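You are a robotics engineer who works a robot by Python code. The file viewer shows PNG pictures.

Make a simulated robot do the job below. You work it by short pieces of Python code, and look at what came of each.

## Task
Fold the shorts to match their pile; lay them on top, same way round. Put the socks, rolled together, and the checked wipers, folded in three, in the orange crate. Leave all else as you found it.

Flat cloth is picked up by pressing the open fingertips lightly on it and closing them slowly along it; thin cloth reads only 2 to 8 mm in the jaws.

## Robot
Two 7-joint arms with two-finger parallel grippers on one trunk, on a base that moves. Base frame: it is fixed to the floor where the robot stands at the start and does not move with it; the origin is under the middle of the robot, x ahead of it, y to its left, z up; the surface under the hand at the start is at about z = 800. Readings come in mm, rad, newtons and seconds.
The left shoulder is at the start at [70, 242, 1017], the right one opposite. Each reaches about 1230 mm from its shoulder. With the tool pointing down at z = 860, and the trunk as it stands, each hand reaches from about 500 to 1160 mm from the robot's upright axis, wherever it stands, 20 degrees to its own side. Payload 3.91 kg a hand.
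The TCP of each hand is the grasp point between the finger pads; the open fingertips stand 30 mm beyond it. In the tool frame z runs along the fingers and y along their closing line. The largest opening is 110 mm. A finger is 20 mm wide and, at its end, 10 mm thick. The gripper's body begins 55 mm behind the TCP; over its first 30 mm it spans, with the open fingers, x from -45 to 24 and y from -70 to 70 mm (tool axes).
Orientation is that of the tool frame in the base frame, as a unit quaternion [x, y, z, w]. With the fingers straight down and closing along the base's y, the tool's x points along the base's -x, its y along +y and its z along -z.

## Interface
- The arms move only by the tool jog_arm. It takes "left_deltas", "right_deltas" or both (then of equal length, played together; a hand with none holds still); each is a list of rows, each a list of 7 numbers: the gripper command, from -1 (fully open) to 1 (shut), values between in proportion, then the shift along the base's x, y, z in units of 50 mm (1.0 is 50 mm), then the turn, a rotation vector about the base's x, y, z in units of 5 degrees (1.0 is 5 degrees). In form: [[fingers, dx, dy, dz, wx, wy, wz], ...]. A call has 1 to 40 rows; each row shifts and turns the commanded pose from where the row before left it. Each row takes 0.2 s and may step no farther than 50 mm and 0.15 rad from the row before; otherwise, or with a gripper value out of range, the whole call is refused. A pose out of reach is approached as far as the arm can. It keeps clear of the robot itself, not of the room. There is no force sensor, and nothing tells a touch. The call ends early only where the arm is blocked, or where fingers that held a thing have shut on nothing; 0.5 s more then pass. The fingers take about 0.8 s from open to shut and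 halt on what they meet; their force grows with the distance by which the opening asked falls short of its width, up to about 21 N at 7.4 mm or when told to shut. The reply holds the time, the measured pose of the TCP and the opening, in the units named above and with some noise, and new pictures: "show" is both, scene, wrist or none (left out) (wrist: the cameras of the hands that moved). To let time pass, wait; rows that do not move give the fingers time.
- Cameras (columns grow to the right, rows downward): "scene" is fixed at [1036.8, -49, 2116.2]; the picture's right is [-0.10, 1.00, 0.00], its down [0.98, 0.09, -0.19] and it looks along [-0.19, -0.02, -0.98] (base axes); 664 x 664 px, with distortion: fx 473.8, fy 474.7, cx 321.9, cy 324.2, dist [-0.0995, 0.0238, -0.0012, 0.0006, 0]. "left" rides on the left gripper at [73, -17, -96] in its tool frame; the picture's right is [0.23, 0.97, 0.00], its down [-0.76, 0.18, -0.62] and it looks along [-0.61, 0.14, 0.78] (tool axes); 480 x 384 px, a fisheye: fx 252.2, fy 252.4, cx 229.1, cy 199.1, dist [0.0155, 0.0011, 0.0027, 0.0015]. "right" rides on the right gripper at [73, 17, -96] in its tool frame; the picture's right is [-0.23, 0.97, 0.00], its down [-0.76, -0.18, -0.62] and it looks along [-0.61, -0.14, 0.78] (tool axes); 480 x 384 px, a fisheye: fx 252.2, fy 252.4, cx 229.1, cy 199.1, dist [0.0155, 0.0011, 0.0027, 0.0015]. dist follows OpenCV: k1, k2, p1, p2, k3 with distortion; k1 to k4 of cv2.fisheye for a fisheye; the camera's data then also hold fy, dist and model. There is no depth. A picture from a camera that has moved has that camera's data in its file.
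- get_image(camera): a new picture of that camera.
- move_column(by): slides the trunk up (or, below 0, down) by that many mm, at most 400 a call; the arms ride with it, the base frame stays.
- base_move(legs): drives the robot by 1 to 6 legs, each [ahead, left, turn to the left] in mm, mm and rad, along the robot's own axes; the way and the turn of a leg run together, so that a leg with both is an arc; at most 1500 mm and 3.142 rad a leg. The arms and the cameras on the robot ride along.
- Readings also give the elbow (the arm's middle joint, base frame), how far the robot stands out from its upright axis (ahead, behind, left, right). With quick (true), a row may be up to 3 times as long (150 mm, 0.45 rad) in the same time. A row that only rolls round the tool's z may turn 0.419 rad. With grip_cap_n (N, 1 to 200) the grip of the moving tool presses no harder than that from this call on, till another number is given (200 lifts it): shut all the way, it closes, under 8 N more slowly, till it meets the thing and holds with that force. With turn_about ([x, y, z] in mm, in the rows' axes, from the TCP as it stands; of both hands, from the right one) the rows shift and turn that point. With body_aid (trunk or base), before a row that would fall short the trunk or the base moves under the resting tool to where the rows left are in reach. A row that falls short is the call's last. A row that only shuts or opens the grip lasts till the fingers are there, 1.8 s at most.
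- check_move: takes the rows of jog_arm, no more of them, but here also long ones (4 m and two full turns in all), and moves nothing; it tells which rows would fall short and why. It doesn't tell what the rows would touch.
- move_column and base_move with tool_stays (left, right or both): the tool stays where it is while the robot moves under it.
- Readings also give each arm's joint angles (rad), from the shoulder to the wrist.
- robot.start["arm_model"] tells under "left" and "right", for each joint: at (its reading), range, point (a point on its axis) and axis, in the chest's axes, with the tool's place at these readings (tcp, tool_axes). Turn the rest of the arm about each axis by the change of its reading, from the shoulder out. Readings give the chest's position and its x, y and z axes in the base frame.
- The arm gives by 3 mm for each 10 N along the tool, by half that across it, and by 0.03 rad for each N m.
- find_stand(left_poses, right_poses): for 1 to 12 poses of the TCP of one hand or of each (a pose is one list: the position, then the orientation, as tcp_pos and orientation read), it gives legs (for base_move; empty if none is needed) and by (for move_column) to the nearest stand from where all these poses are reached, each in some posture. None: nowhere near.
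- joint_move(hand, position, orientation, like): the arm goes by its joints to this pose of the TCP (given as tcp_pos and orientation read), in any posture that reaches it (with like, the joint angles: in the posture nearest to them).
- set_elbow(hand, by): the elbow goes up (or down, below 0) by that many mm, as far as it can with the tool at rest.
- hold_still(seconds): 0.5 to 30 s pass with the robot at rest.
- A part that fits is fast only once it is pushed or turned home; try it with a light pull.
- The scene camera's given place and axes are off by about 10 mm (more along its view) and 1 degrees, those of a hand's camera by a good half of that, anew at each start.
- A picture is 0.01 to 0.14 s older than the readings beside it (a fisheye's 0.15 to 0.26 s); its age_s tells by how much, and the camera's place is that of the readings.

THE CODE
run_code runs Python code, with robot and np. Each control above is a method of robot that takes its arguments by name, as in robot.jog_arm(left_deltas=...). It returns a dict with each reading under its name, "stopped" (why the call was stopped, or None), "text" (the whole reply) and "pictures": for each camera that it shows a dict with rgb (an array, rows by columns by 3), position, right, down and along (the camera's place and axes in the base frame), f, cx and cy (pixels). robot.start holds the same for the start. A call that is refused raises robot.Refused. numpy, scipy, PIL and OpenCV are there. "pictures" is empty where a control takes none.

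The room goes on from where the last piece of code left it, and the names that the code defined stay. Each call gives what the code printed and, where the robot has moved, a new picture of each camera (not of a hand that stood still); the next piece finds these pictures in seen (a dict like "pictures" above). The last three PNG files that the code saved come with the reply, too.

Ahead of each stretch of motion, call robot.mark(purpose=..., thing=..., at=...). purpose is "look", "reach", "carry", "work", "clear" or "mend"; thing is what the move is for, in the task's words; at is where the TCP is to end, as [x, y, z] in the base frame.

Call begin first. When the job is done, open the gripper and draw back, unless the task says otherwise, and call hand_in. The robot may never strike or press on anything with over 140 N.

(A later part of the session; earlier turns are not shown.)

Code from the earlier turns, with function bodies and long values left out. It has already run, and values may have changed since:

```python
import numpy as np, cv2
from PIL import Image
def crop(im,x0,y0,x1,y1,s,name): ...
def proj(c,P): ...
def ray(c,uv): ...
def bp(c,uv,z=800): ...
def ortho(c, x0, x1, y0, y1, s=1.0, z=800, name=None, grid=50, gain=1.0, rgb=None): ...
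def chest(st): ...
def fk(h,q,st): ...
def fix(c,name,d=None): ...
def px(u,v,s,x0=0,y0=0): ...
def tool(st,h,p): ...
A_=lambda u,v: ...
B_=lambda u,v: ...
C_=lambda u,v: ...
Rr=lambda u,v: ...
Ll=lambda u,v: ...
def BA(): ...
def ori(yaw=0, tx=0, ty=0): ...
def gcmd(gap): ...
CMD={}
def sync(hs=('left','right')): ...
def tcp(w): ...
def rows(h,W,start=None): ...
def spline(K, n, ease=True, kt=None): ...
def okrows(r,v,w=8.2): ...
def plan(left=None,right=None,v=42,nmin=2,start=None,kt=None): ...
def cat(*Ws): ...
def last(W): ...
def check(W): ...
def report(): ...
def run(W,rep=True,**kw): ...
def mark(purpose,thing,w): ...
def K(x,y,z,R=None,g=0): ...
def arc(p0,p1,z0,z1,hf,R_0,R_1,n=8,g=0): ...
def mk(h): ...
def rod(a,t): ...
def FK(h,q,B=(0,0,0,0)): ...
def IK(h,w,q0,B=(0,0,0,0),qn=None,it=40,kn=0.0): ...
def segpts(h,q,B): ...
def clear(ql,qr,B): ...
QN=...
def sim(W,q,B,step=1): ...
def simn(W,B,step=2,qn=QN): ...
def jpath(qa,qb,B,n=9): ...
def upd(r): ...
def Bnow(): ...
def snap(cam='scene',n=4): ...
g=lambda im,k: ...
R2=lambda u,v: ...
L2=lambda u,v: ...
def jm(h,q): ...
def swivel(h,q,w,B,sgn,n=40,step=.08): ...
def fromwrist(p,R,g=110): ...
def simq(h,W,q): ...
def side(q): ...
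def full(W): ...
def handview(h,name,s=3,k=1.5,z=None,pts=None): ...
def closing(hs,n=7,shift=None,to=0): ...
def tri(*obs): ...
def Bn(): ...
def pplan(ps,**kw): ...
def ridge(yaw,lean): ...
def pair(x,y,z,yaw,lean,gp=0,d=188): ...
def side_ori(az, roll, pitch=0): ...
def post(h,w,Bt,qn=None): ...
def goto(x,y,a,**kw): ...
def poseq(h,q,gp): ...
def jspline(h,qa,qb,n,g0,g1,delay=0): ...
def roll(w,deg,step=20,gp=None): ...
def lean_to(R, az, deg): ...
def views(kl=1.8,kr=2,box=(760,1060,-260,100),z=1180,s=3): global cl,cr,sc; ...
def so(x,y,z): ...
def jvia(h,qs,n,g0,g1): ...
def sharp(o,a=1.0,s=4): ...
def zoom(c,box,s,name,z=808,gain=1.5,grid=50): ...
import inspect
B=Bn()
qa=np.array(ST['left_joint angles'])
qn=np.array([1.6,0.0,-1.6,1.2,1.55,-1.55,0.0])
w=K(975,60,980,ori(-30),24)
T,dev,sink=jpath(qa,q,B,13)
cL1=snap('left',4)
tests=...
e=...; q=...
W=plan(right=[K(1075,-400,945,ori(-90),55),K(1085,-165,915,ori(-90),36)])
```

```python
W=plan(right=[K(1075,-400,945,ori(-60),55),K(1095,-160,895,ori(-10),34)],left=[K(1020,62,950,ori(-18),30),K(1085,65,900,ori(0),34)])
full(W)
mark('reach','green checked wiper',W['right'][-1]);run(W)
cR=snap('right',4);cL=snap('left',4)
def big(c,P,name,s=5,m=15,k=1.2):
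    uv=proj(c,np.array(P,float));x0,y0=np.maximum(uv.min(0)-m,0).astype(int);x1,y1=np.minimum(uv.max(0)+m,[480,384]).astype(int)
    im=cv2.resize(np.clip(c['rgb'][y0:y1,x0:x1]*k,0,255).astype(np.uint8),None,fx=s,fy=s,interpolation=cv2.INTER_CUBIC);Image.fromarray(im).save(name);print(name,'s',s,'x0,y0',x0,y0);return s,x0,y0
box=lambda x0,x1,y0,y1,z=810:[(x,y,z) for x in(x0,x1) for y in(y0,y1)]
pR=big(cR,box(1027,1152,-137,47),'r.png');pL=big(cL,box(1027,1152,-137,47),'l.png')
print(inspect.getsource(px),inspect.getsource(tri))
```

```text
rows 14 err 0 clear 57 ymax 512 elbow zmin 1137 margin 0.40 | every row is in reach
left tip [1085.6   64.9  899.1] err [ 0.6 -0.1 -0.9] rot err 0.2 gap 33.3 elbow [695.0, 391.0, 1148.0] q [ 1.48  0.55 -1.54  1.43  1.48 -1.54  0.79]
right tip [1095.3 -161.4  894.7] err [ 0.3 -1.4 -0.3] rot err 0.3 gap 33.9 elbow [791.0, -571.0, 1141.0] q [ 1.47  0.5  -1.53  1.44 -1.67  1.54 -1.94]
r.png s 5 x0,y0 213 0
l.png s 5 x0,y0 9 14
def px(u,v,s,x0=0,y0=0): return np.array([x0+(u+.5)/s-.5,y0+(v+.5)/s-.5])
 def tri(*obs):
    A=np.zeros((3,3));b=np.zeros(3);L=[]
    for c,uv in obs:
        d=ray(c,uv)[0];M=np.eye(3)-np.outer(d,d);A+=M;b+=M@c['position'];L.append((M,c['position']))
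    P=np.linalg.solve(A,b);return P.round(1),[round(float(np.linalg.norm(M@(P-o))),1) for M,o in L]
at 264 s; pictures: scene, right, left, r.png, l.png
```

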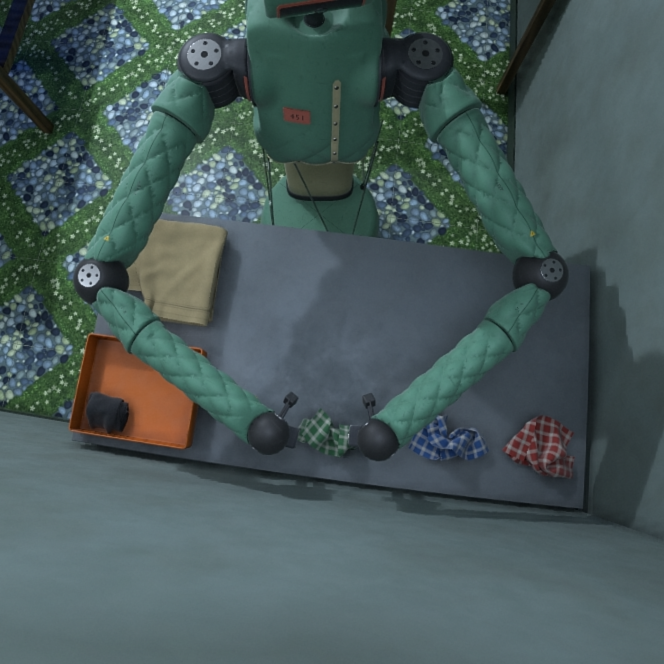

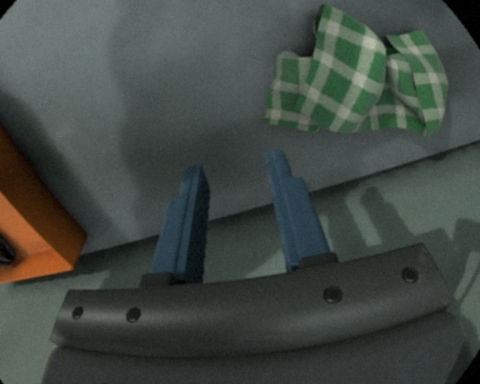

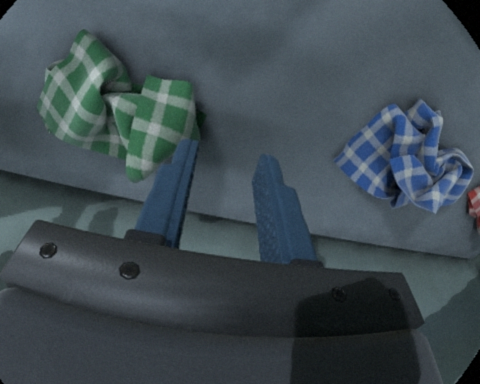

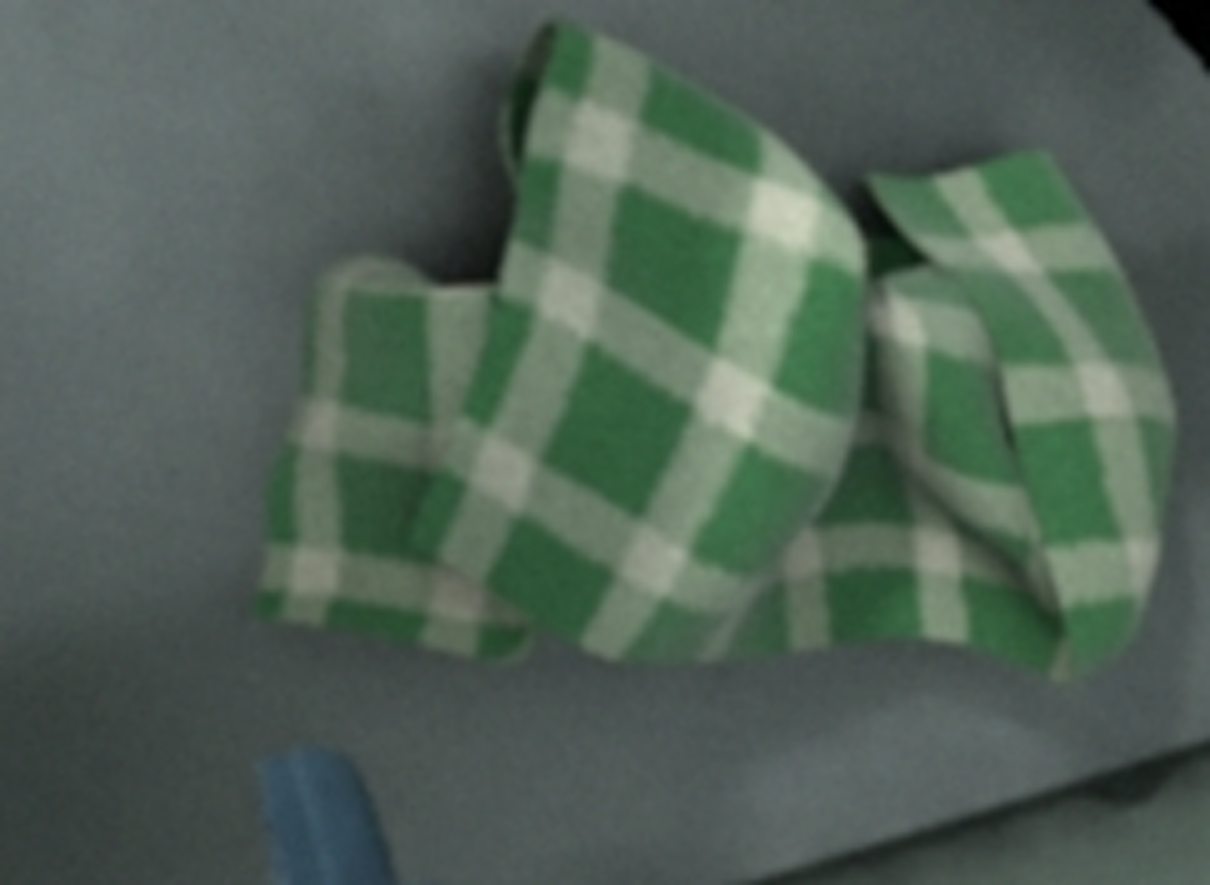

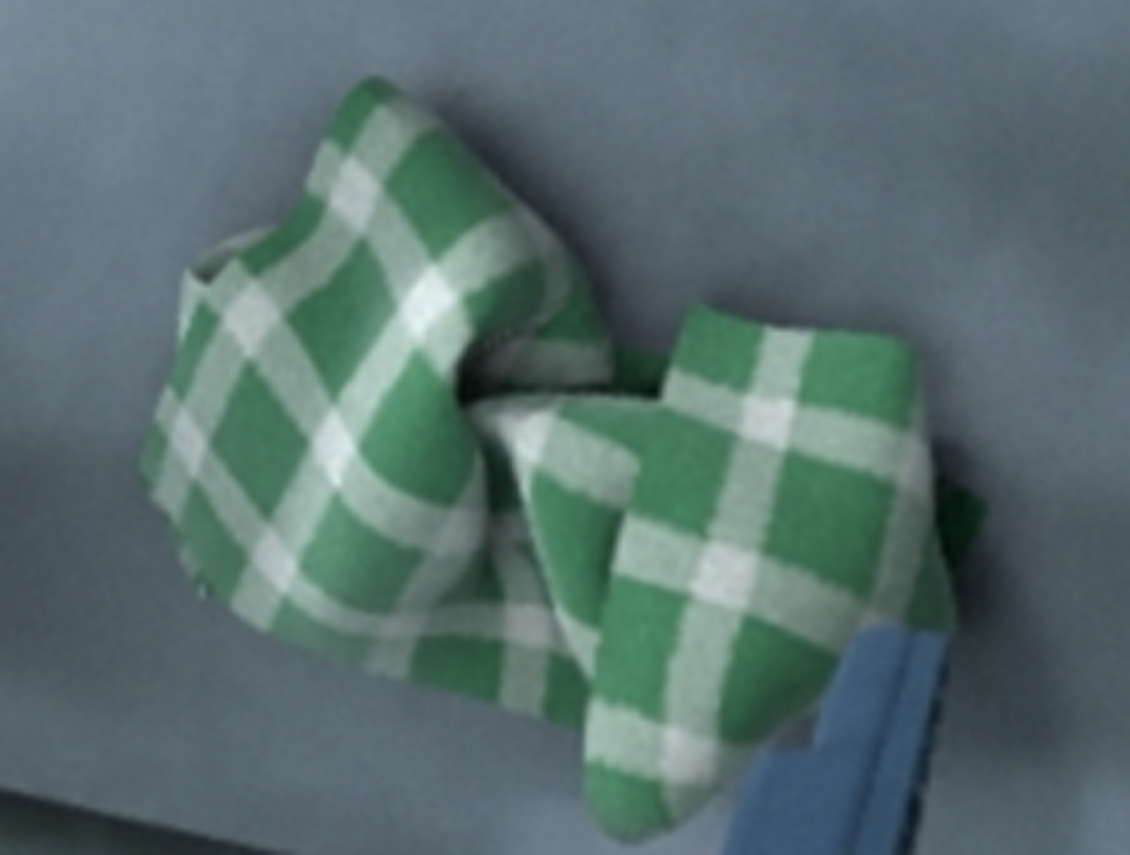

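```python
r_=lambda u,v:(cR,px(u,v,*pR));l_=lambda u,v:(cL,px(u,v,*pL))
for n,a,b in [('C3',(868,178),(700,305)),('C2',(415,545),(140,465)),('tip',(555,20),(375,78)),('x1',(503,468),(183,440)),('x2',(570,298),(253,318)),('x3',(1000,245),(770,420)),('x4',(938,550),(527,622))]:
    print(n,tri(r_(*a),l_(*b)))
for n,a in [('C1',(253,612)),('x',(315,573)),('x',(318,425)),('x',(458,600))]: print(n,bp(cR,px(*a,*pR),801).round(1))
print('C4?',bp(cL,px(987,512,*pL),801).round(1))
o=ortho(cR,1030,1160,-165,-35,7,z=801,name='o.png',grid=10,gain=1.3)
```

```text
C3 (array([1066.5,   -8. ,  804.3]), [0.1, 0.1])
C2 (array([1097.6, -111.3,  828.9]), [0.7, 0.7])
tip (array([1028.6,  -63.9,  820.2]), [0.0, 0.0])
x1 (array([1089.1,  -95.7,  834.2]), [0.2, 0.2])
x2 (array([1067.1,  -78.9,  833.9]), [0.1, 0.1])
x3 (array([1080.6,    9.4,  817.5]), [0.7, 0.7])
x4 (array([1118.2,  -25.8,  838.6]), [3.1, 3.1])
C1 [[1111.6 -138.9  801. ]]
x [[1108.5 -126.1  801. ]]
x [[1083. -117.  801.]]
x [[1122.6 -102.7  801. ]]
C4? [[1097.4   47.7  801. ]]
at 264 s; pictures: o.png
```

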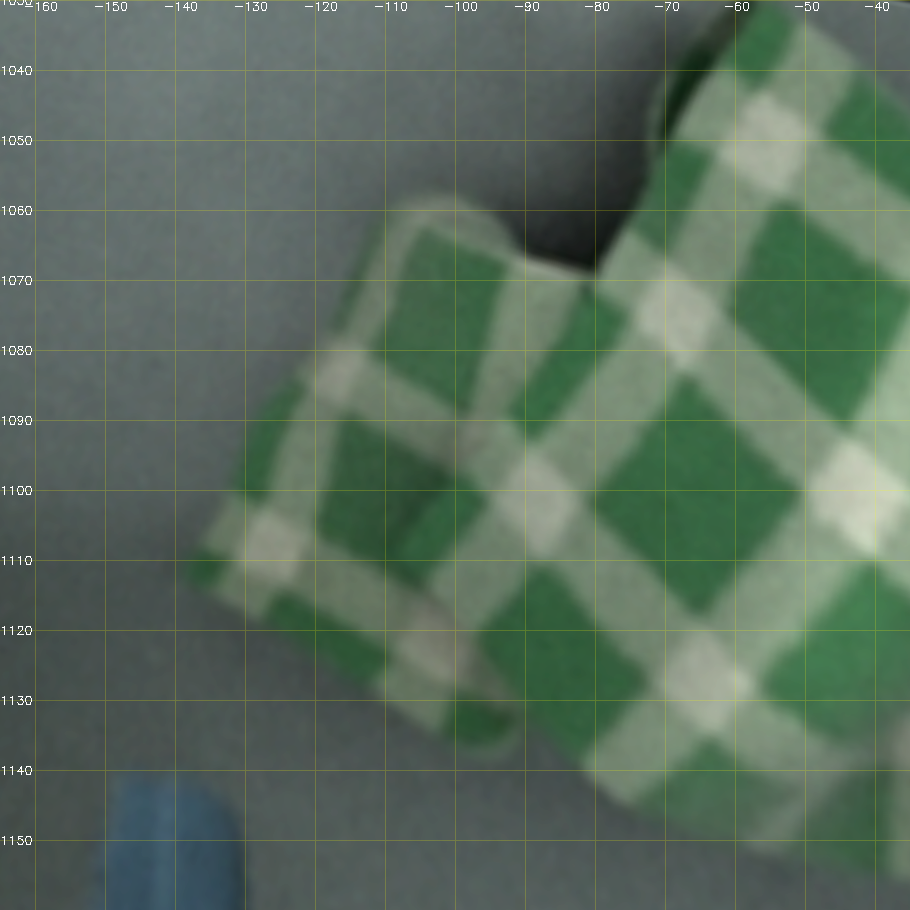

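```python
for a in [(612,345),(672,355),(937,470),(987,512),(960,570)]: print('L',a,bp(cL,px(*a,*pL),801).round(1))
for a in [(866,238),(900,238)]: print('R',a,bp(cR,px(*a,*pR),801).round(1))
for n,a,b in [('e1',(957,172),(788,328)),('foldend',(1047,152),(910,342)),('x5',(1100,390),(722,572)),('e2',(1003,390),(620,540)),('e3',(925,250),(665,385)),('inner',(895,315),(530,435)),('b1',(462,580),(165,505)),('b2',(605,648),(252,615)),('x6',(655,565),(272,565)),('a1',(452,440),(165,400))]:
    print(n,tri(r_(*a),l_(*b)))
o1=ortho(cL,1040,1130,-45,65,6,z=803,grid=10,gain=2.0);o2=ortho(cR,1040,1130,-45,65,6,z=803,grid=10,gain=2.2);Image.fromarray(np.hstack([o1,o2])).save('o.png')
```

```text
L (612, 345) [[1076.3  -24.6  801. ]]
L (672, 355) [[1076.9  -13.1  801. ]]
L (937, 470) [[1091.1   37.5  801. ]]
L (987, 512) [[1097.4   47.7  801. ]]
L (960, 570) [[1109.8   44.8  801. ]]
R (866, 238) [[1077.9   -8.7  801. ]]
R (900, 238) [[1079.3   -1.4  801. ]]
e1 (array([1067.7,    8.8,  808.2]), [0.2, 0.2])
foldend (array([1066.8,   29.7,  808.9]), [0.2, 0.2])
x5 (array([1099.4,    9.1,  842.1]), [0.4, 0.4])
e2 (array([1097.5,   -8.9,  838.5]), [0.2, 0.2])
e3 (array([1077.2,   -8.6,  819.6]), [0.1, 0.1])
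inner (array([1082.6,  -26.1,  835. ]), [0.4, 0.4])
b1 (array([1105.2, -105.8,  829.6]), [0.9, 0.9])
b2 (array([1124.1,  -86. ,  832.2]), [0.2, 0.2])
x6 (array([1110.4,  -76.4,  837.2]), [0.1, 0.1])
a1 (array([1083.2, -101.4,  831.3]), [0.1, 0.1])
at 264 s; pictures: o.png
```

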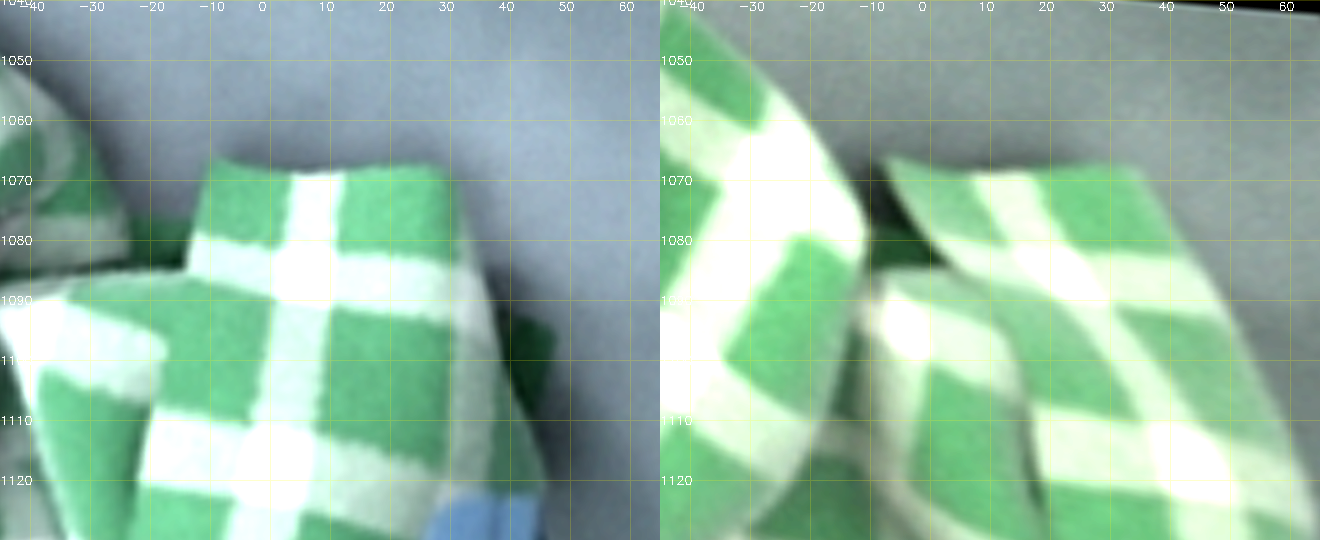

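```python
def u(az): return np.array([np.cos(np.radians(az)),np.sin(np.radians(az)),0.])
def LO(az,lean,yaw=None): return lean_to(ori(az-90 if yaw is None else yaw),az,lean)
C2=np.array([1097.6,-111.3,828.]);RR=LO(97,55);T=C2+26*u(100)
RL=lean_to(ori(-82),8,4)
W=plan(right=[K(*(T-55*u(100)+[0,0,25]),LO(97,48),34),K(*(T-28*u(100)+[0,0,6]),RR,34),K(*T,RR,34)],left=[K(1070,30,880,ori(-50),32),K(1064,4,862,lean_to(ori(-75),8,3),30),K(1062,0,848,RL,30)],v=25,kt=[0,6,8,10])
print(RR.apply([0,0,1]),RR.apply([0,1,0]))
full(W)
```

```text
[-0.1   0.81 -0.57] [-0.07  0.57  0.82]
rows 18 err 0 clear 59 ymax 454 elbow zmin 963 margin 0.28 | every row is in reach
at 264 s; pictures: scene
```

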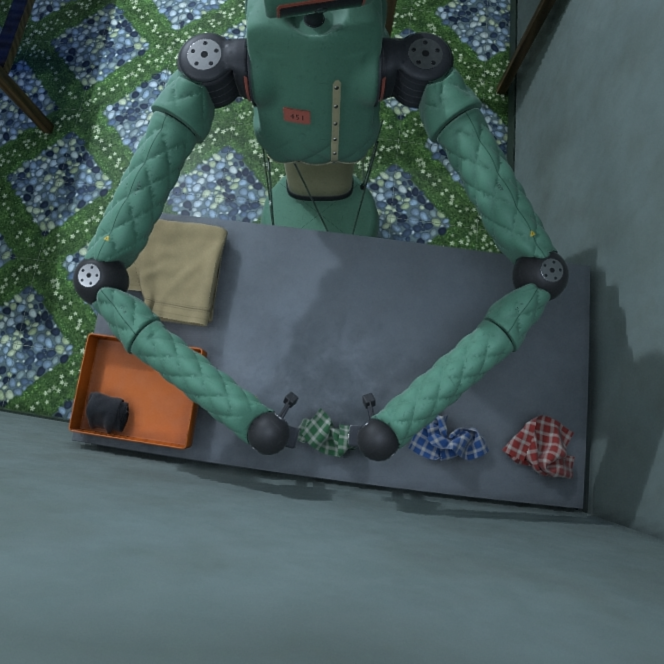

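```python
W=plan(right=[K(*(T-55*u(100)+[0,0,25]),LO(97,48),34),K(*(T-32*u(100)+[0,0,7]),RR,34)],left=[K(1070,30,880,ori(-50),32),K(1063,3,858,lean_to(ori(-80),8,4),30)],v=25,kt=[0,6,8])
mark('reach','green checked wiper',K(*T,RR,34));run(W)
handview('right','r.png',2.5,1.4);handview('left','l.png',2.5,1.4,z=801)
```

```text
left tip [1063.3    1.4  857.6] err [ 0.3 -1.6 -0.4] rot err 0.3 gap 30.4 elbow [705.0, 373.0, 1137.0] q [ 1.47  0.52 -1.61  1.52  1.42 -1.43 -0.46]
right tip [1098.8 -118.8  834.4] err [ 0.2 -1.6 -0.6] rot err 0.2 gap 33.9 elbow [724.0, -617.0, 971.0] q [ 1.06  0.58 -1.13  1.35 -1.18  1.08 -2.72]
at 268 s; pictures: scene, right, left, r.png, l.png
```

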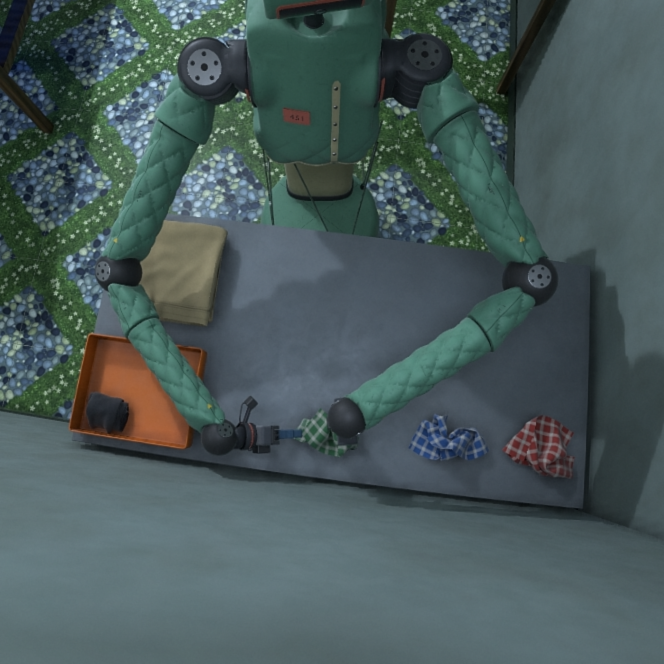

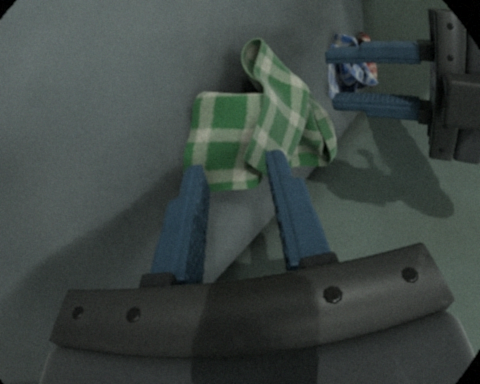

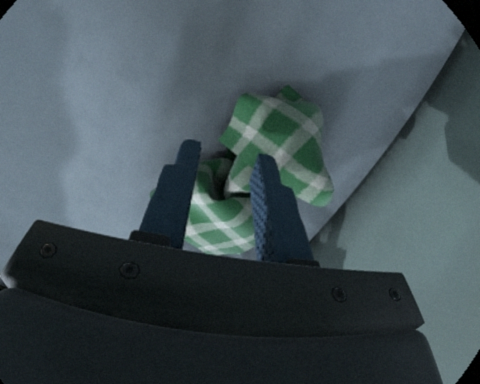

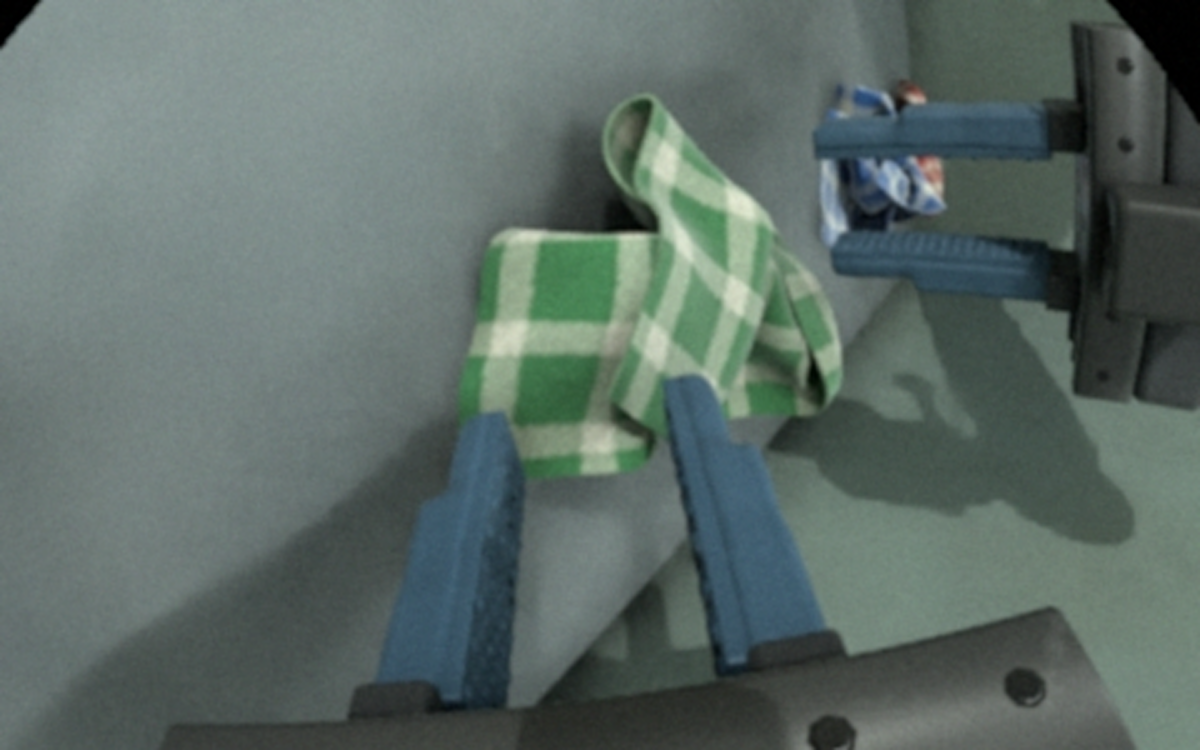

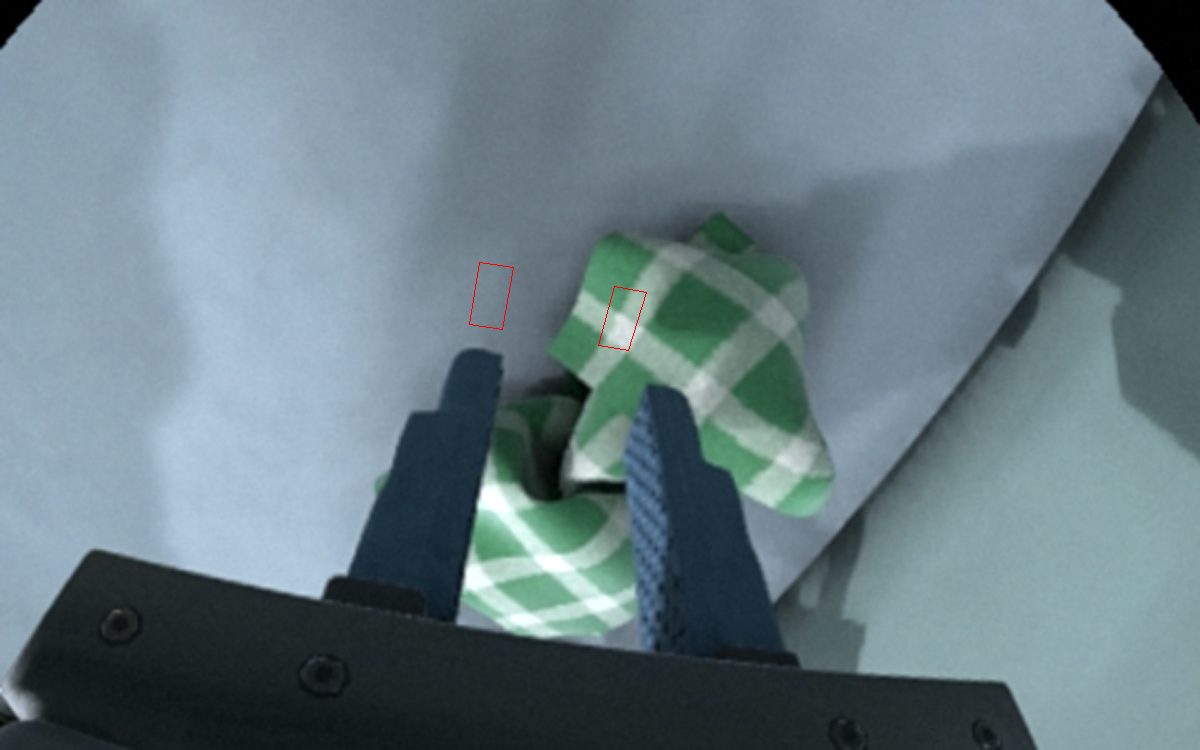

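```python
cR2=snap('right',3);r2=lambda a,b:(cR2,px(a,b,2.5))
print('C2',tri(r_(415,545),r2(612,402)),tri(l_(140,465),r2(612,402)))
print(tri(r_(318,425),r2(503,338)),tri(r_(458,600),r2(598,440)),tri(r_(503,468),r2(652,345)),tri(r_(455,450),r2(625,338)))
```

```text
C2 (array([1094.5, -112.3,  837.3]), [0.4, 0.4]) (array([1095.8, -107.7,  833.5]), [0.9, 0.9])
(array([1078.9, -118. ,  813. ]), [0.7, 0.7]) (array([1109.5, -106.7,  827.4]), [0.8, 0.8]) (array([1086.2,  -97. ,  840.1]), [0.6, 0.6]) (array([1082.7, -102.3,  836.3]), [0.5, 0.5])
at 268 s; pictures: none, as the robot has not moved
```

```python
T=np.array([1094,-91,831.])
W=plan(right=[K(*T,RR,27)],left=[K(1062,0,840,RL,30)],v=10)
W2=closing(['right'],4);W2['left']=spline([W['left'][-1],K(1063,1,824,RL,30)],5)
W2['right']=[(T,RR,g_) for g_ in(20,12,5,0,0)]
W={h:W[h]+W2[h] for h in W}
run(W)
handview('right','r.png',2.5,1.4);handview('left','l.png',2.5,1.4,z=801)
```

```text
left tip [1063.     0.1  823.1] err [ 0.  -0.9 -0.9] rot err 0.1 gap 30.4 elbow [706.0, 368.0, 1120.0] q [ 1.44  0.5  -1.62  1.5   1.39 -1.4  -0.5 ]
right tip [1093.7  -92.3  830.5] err [-0.3 -1.3 -0.5] rot err 0.2 gap 1.9 elbow [730.0, -603.0, 970.0] q [ 1.07  0.55 -1.16  1.35 -1.18  1.05 -2.7 ]
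at 271 s; pictures: scene, right, left, r.png, l.png
```

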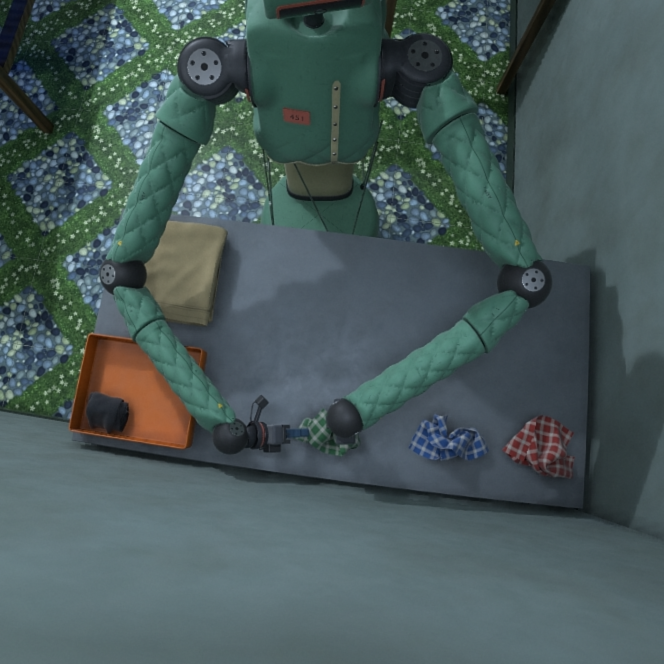

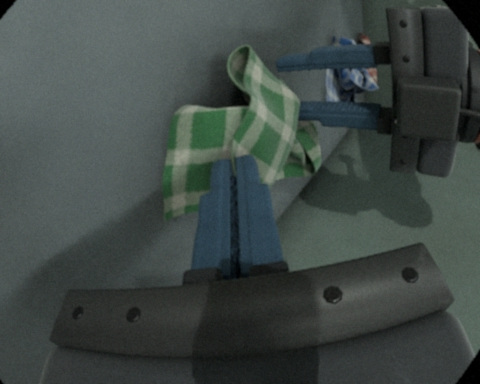

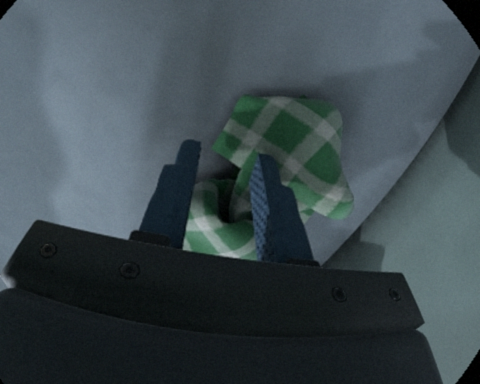

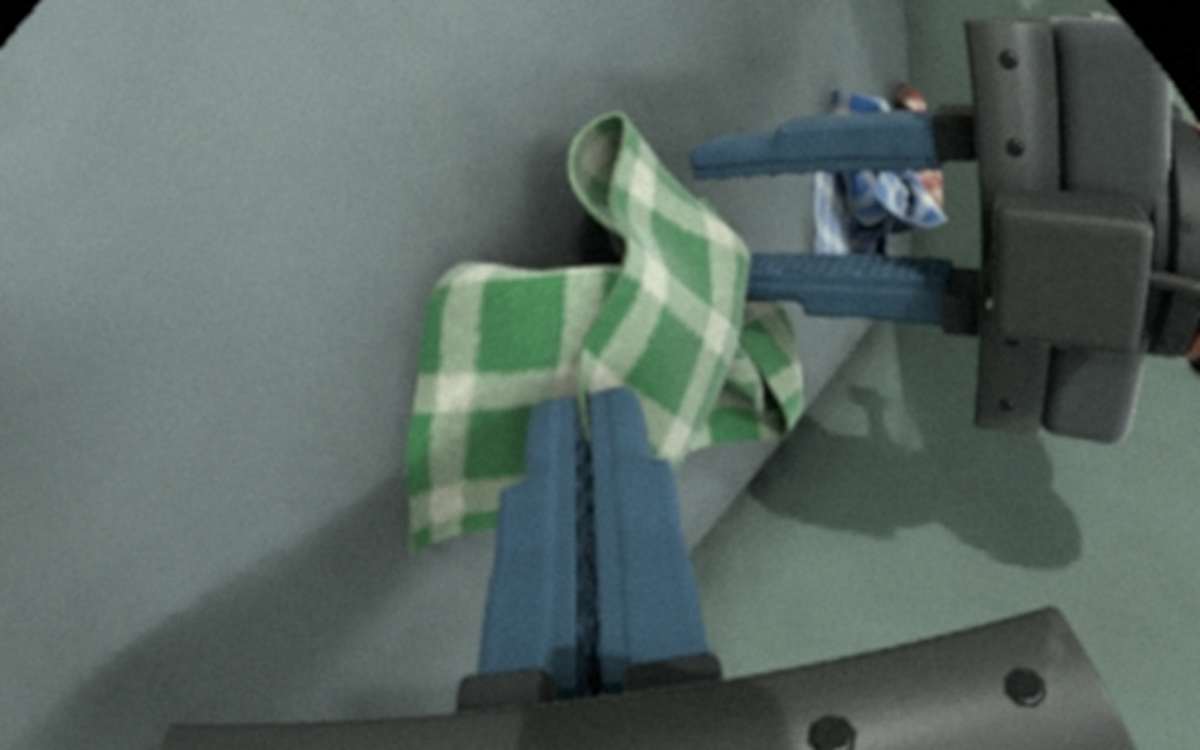

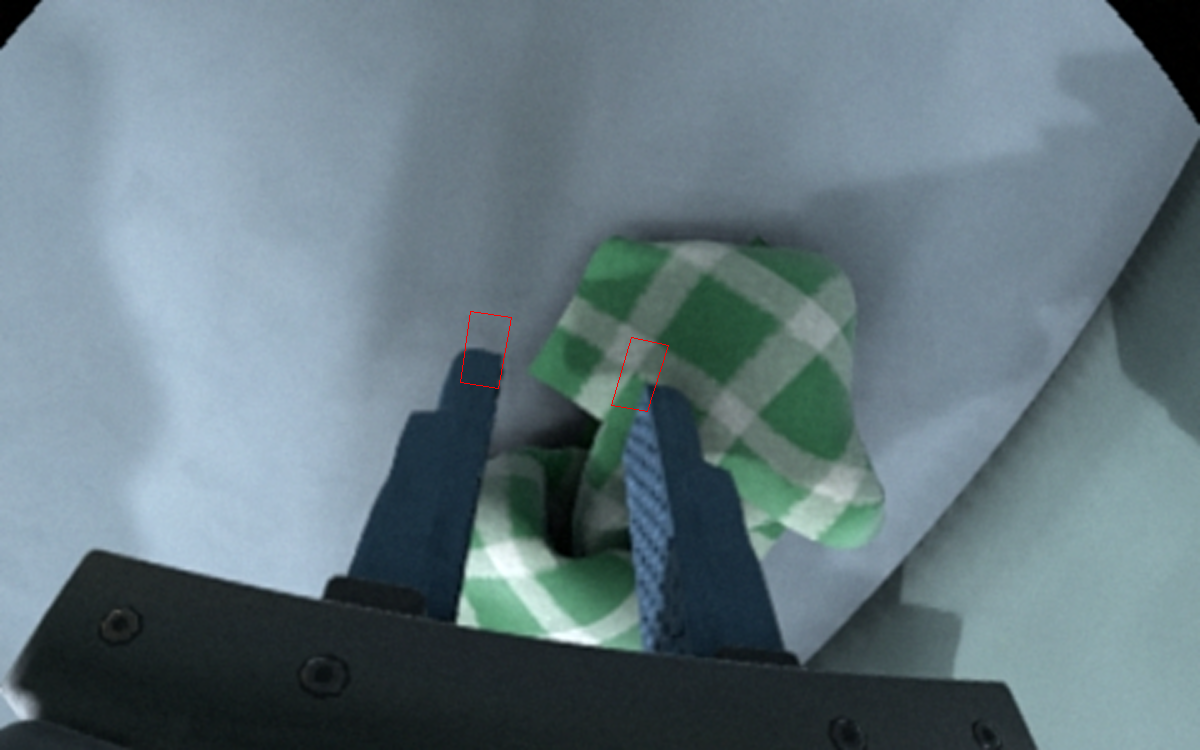

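```python
W=plan(left=[K(1063,5,799.5,RL,30)],v=8);run(W)
handview('left','l.png',2.5,1.8,z=801)
```

```text
left tip [1063.5    3.5  802.5] err [ 0.5 -1.5  3. ] rot err 0.3 gap 30.7 elbow [705.0, 368.0, 1112.0] q [ 1.42  0.5  -1.64  1.49  1.38 -1.37 -0.51]
right tip [1093.4  -92.   831.2] err [-0.6 -1.   0.2] rot err 0.2 gap 1.9 elbow [730.0, -603.0, 970.0] q [ 1.07  0.55 -1.16  1.35 -1.18  1.05 -2.7 ]
at 272 s; pictures: scene, left, l.png
```

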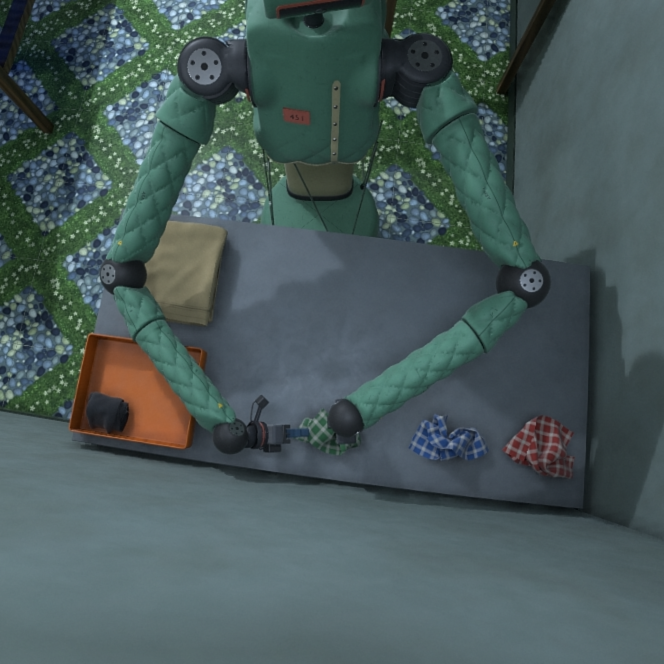

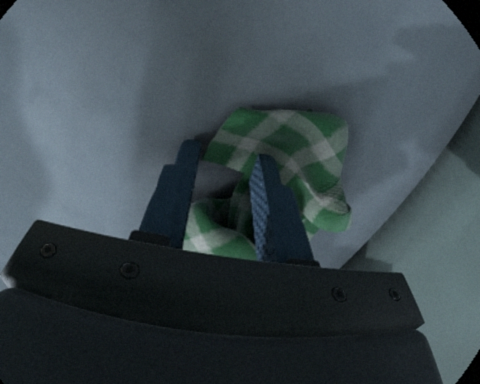

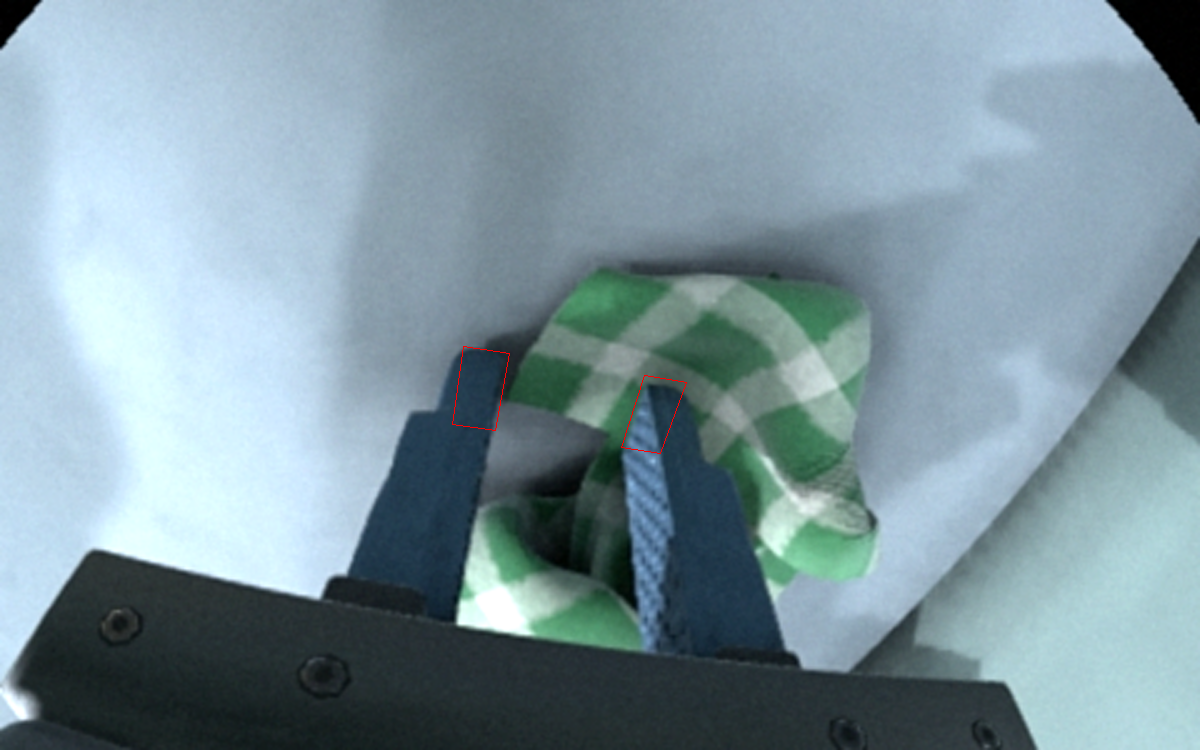

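```python
W=closing(['left'],7,shift={'left':[0,0,1]});run(W)
handview('left','l.png',2.5,1.8)
```

```text
left tip [1064.1    3.8  803.4] err [ 1.1 -1.2  2.9] rot err 0.3 gap 2.6 elbow [705.0, 368.0, 1111.0] q [ 1.42  0.5  -1.64  1.48  1.38 -1.38 -0.51]
right tip [1093.6  -91.8  830.9] err [-0.4 -0.8 -0.1] rot err 0.2 gap 1.9 elbow [730.0, -603.0, 970.0] q [ 1.07  0.55 -1.16  1.35 -1.18  1.05 -2.7 ]
at 276 s; pictures: scene, left, l.png
```

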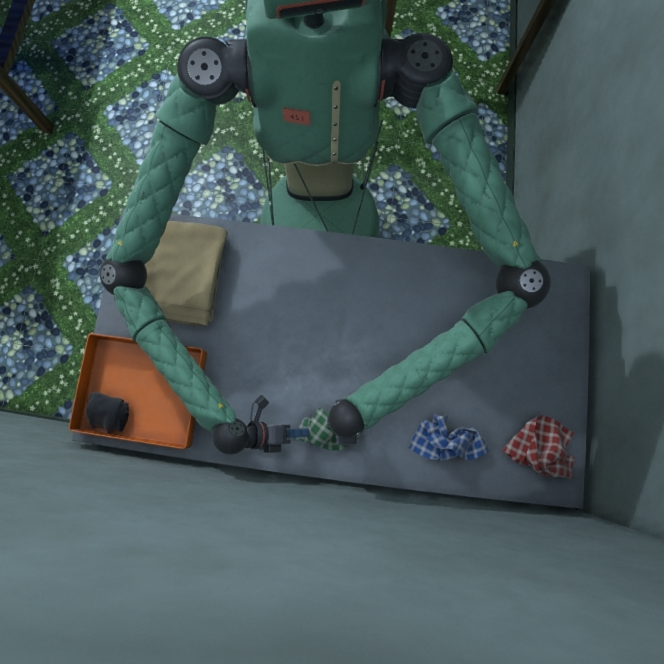

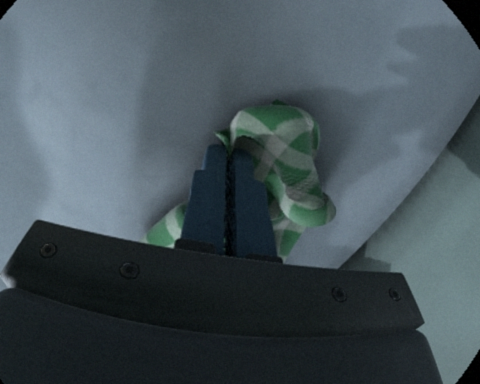

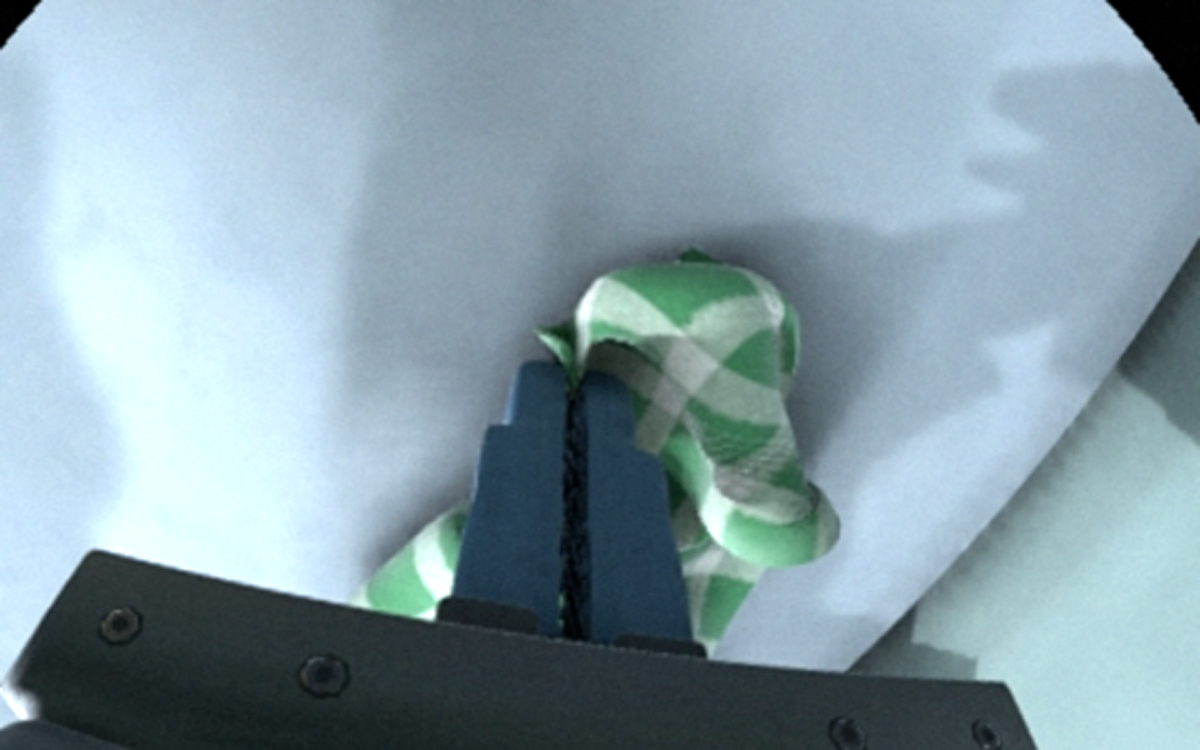

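```python
W=plan(right=[K(1075,-120,880,LO(100,42),0),K(980,-165,1000,LO(110,28),0),K(860,-178,1070,LO(120,22),0)],
       left=[K(1058,8,865,ori(-70),0),K(975,2,1000,lean_to(ori(-45),-100,10),0),K(860,-3,1070,lean_to(ori(-30),-110,18),0)],v=36,kt=[0,1,2.6,4])
q=full(W);print(q)
mark('work','green checked wiper',W['left'][-1]);run(W)
cS=snap('scene',3);ortho(cS,600,1200,-400,250,1.5,z=950,name='o.png',gain=1.3)
```

```text
rows 15 err 0 clear 61 ymax 547 elbow zmin 968 margin 0.31 | every row is in reach
{'left': array([ 1.57,  0.77, -1.38,  1.97,  1.86, -1.53,  0.6 ]), 'right': array([ 1.48,  0.78, -1.27,  1.99, -1.27,  1.54, -2.35])}
left tip [ 859.9   -4.1 1069.3] err [-0.1 -1.1 -0.7] rot err 0.2 gap 2.6 elbow [621.0, 484.0, 1197.0] q [ 1.57  0.77 -1.38  1.97  1.86 -1.52  0.61]
right tip [ 860.1 -178.9 1070.3] err [ 0.1 -0.9  0.3] rot err 0.5 gap 1.9 elbow [719.0, -708.0, 1161.0] q [ 1.47  0.79 -1.27  2.   -1.27  1.53 -2.35]
at 279 s; pictures: scene, right, left, o.png
```

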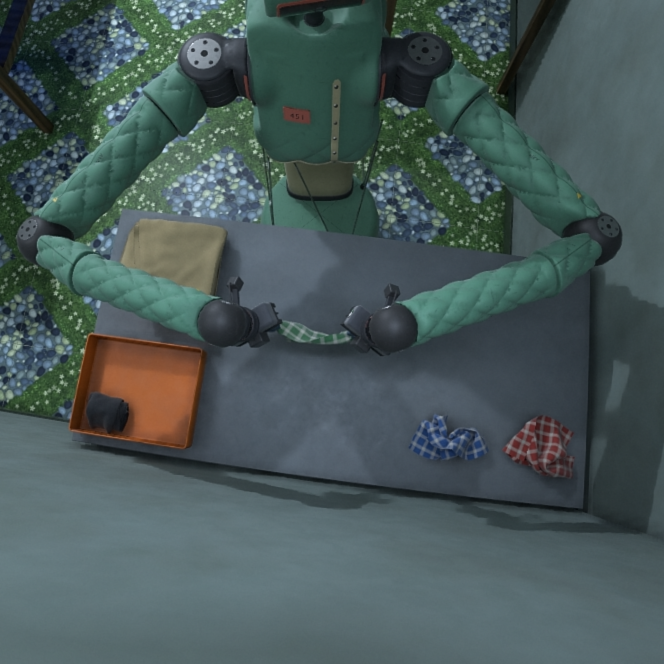

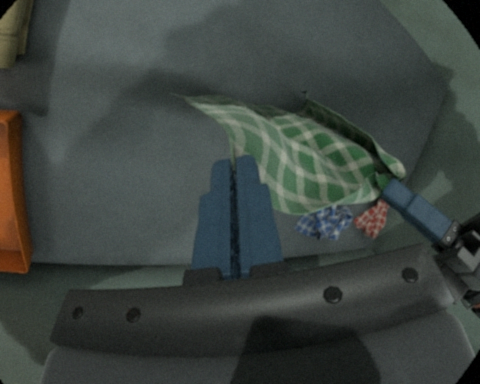

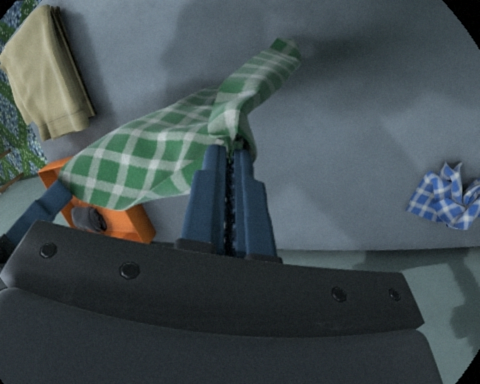

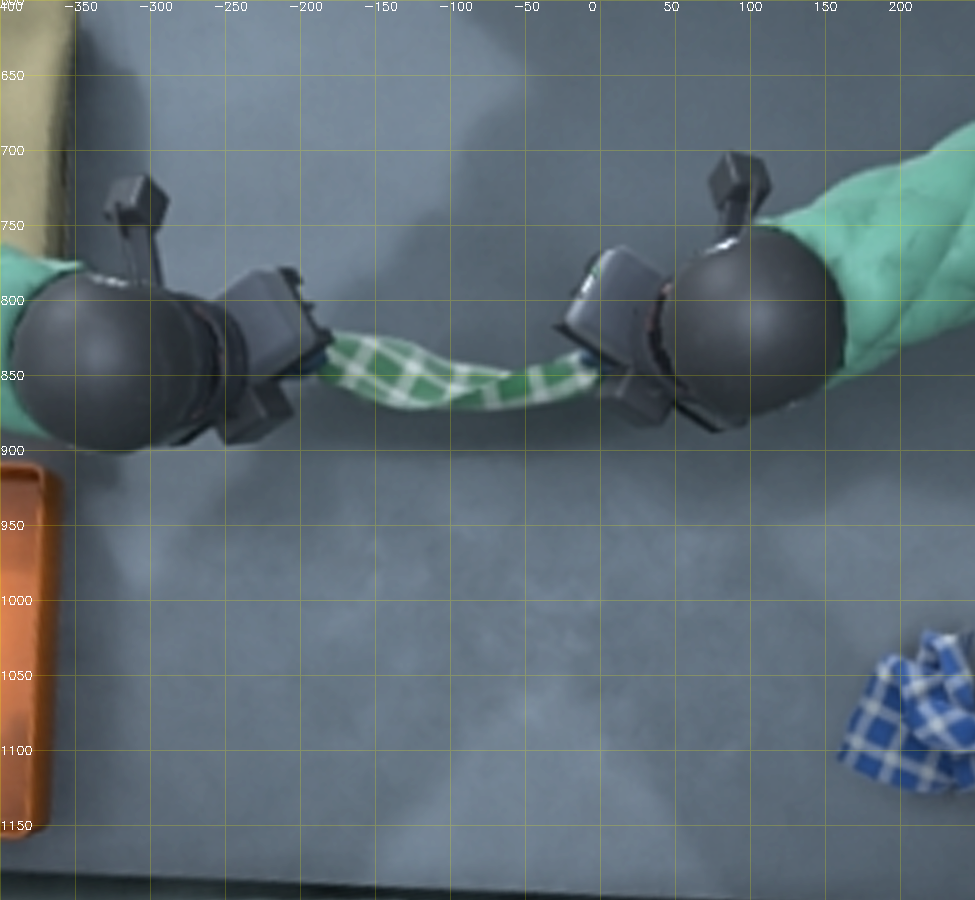

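```python
cR=snap('right',4);cL=snap('left',4)
def cropv(c,x0,y0,x1,y1,name,s=5,k=1.4):
    Image.fromarray(cv2.resize(np.clip(c['rgb'][y0:y1,x0:x1]*k,0,255).astype(np.uint8),None,fx=s,fy=s,interpolation=cv2.INTER_CUBIC)).save(name);return s,x0,y0
pR=cropv(cR,160,70,430,240,'r.png');pL=cropv(cL,40,25,320,225,'l.png')
```

```text
at 282 s; pictures: r.png, l.png
```

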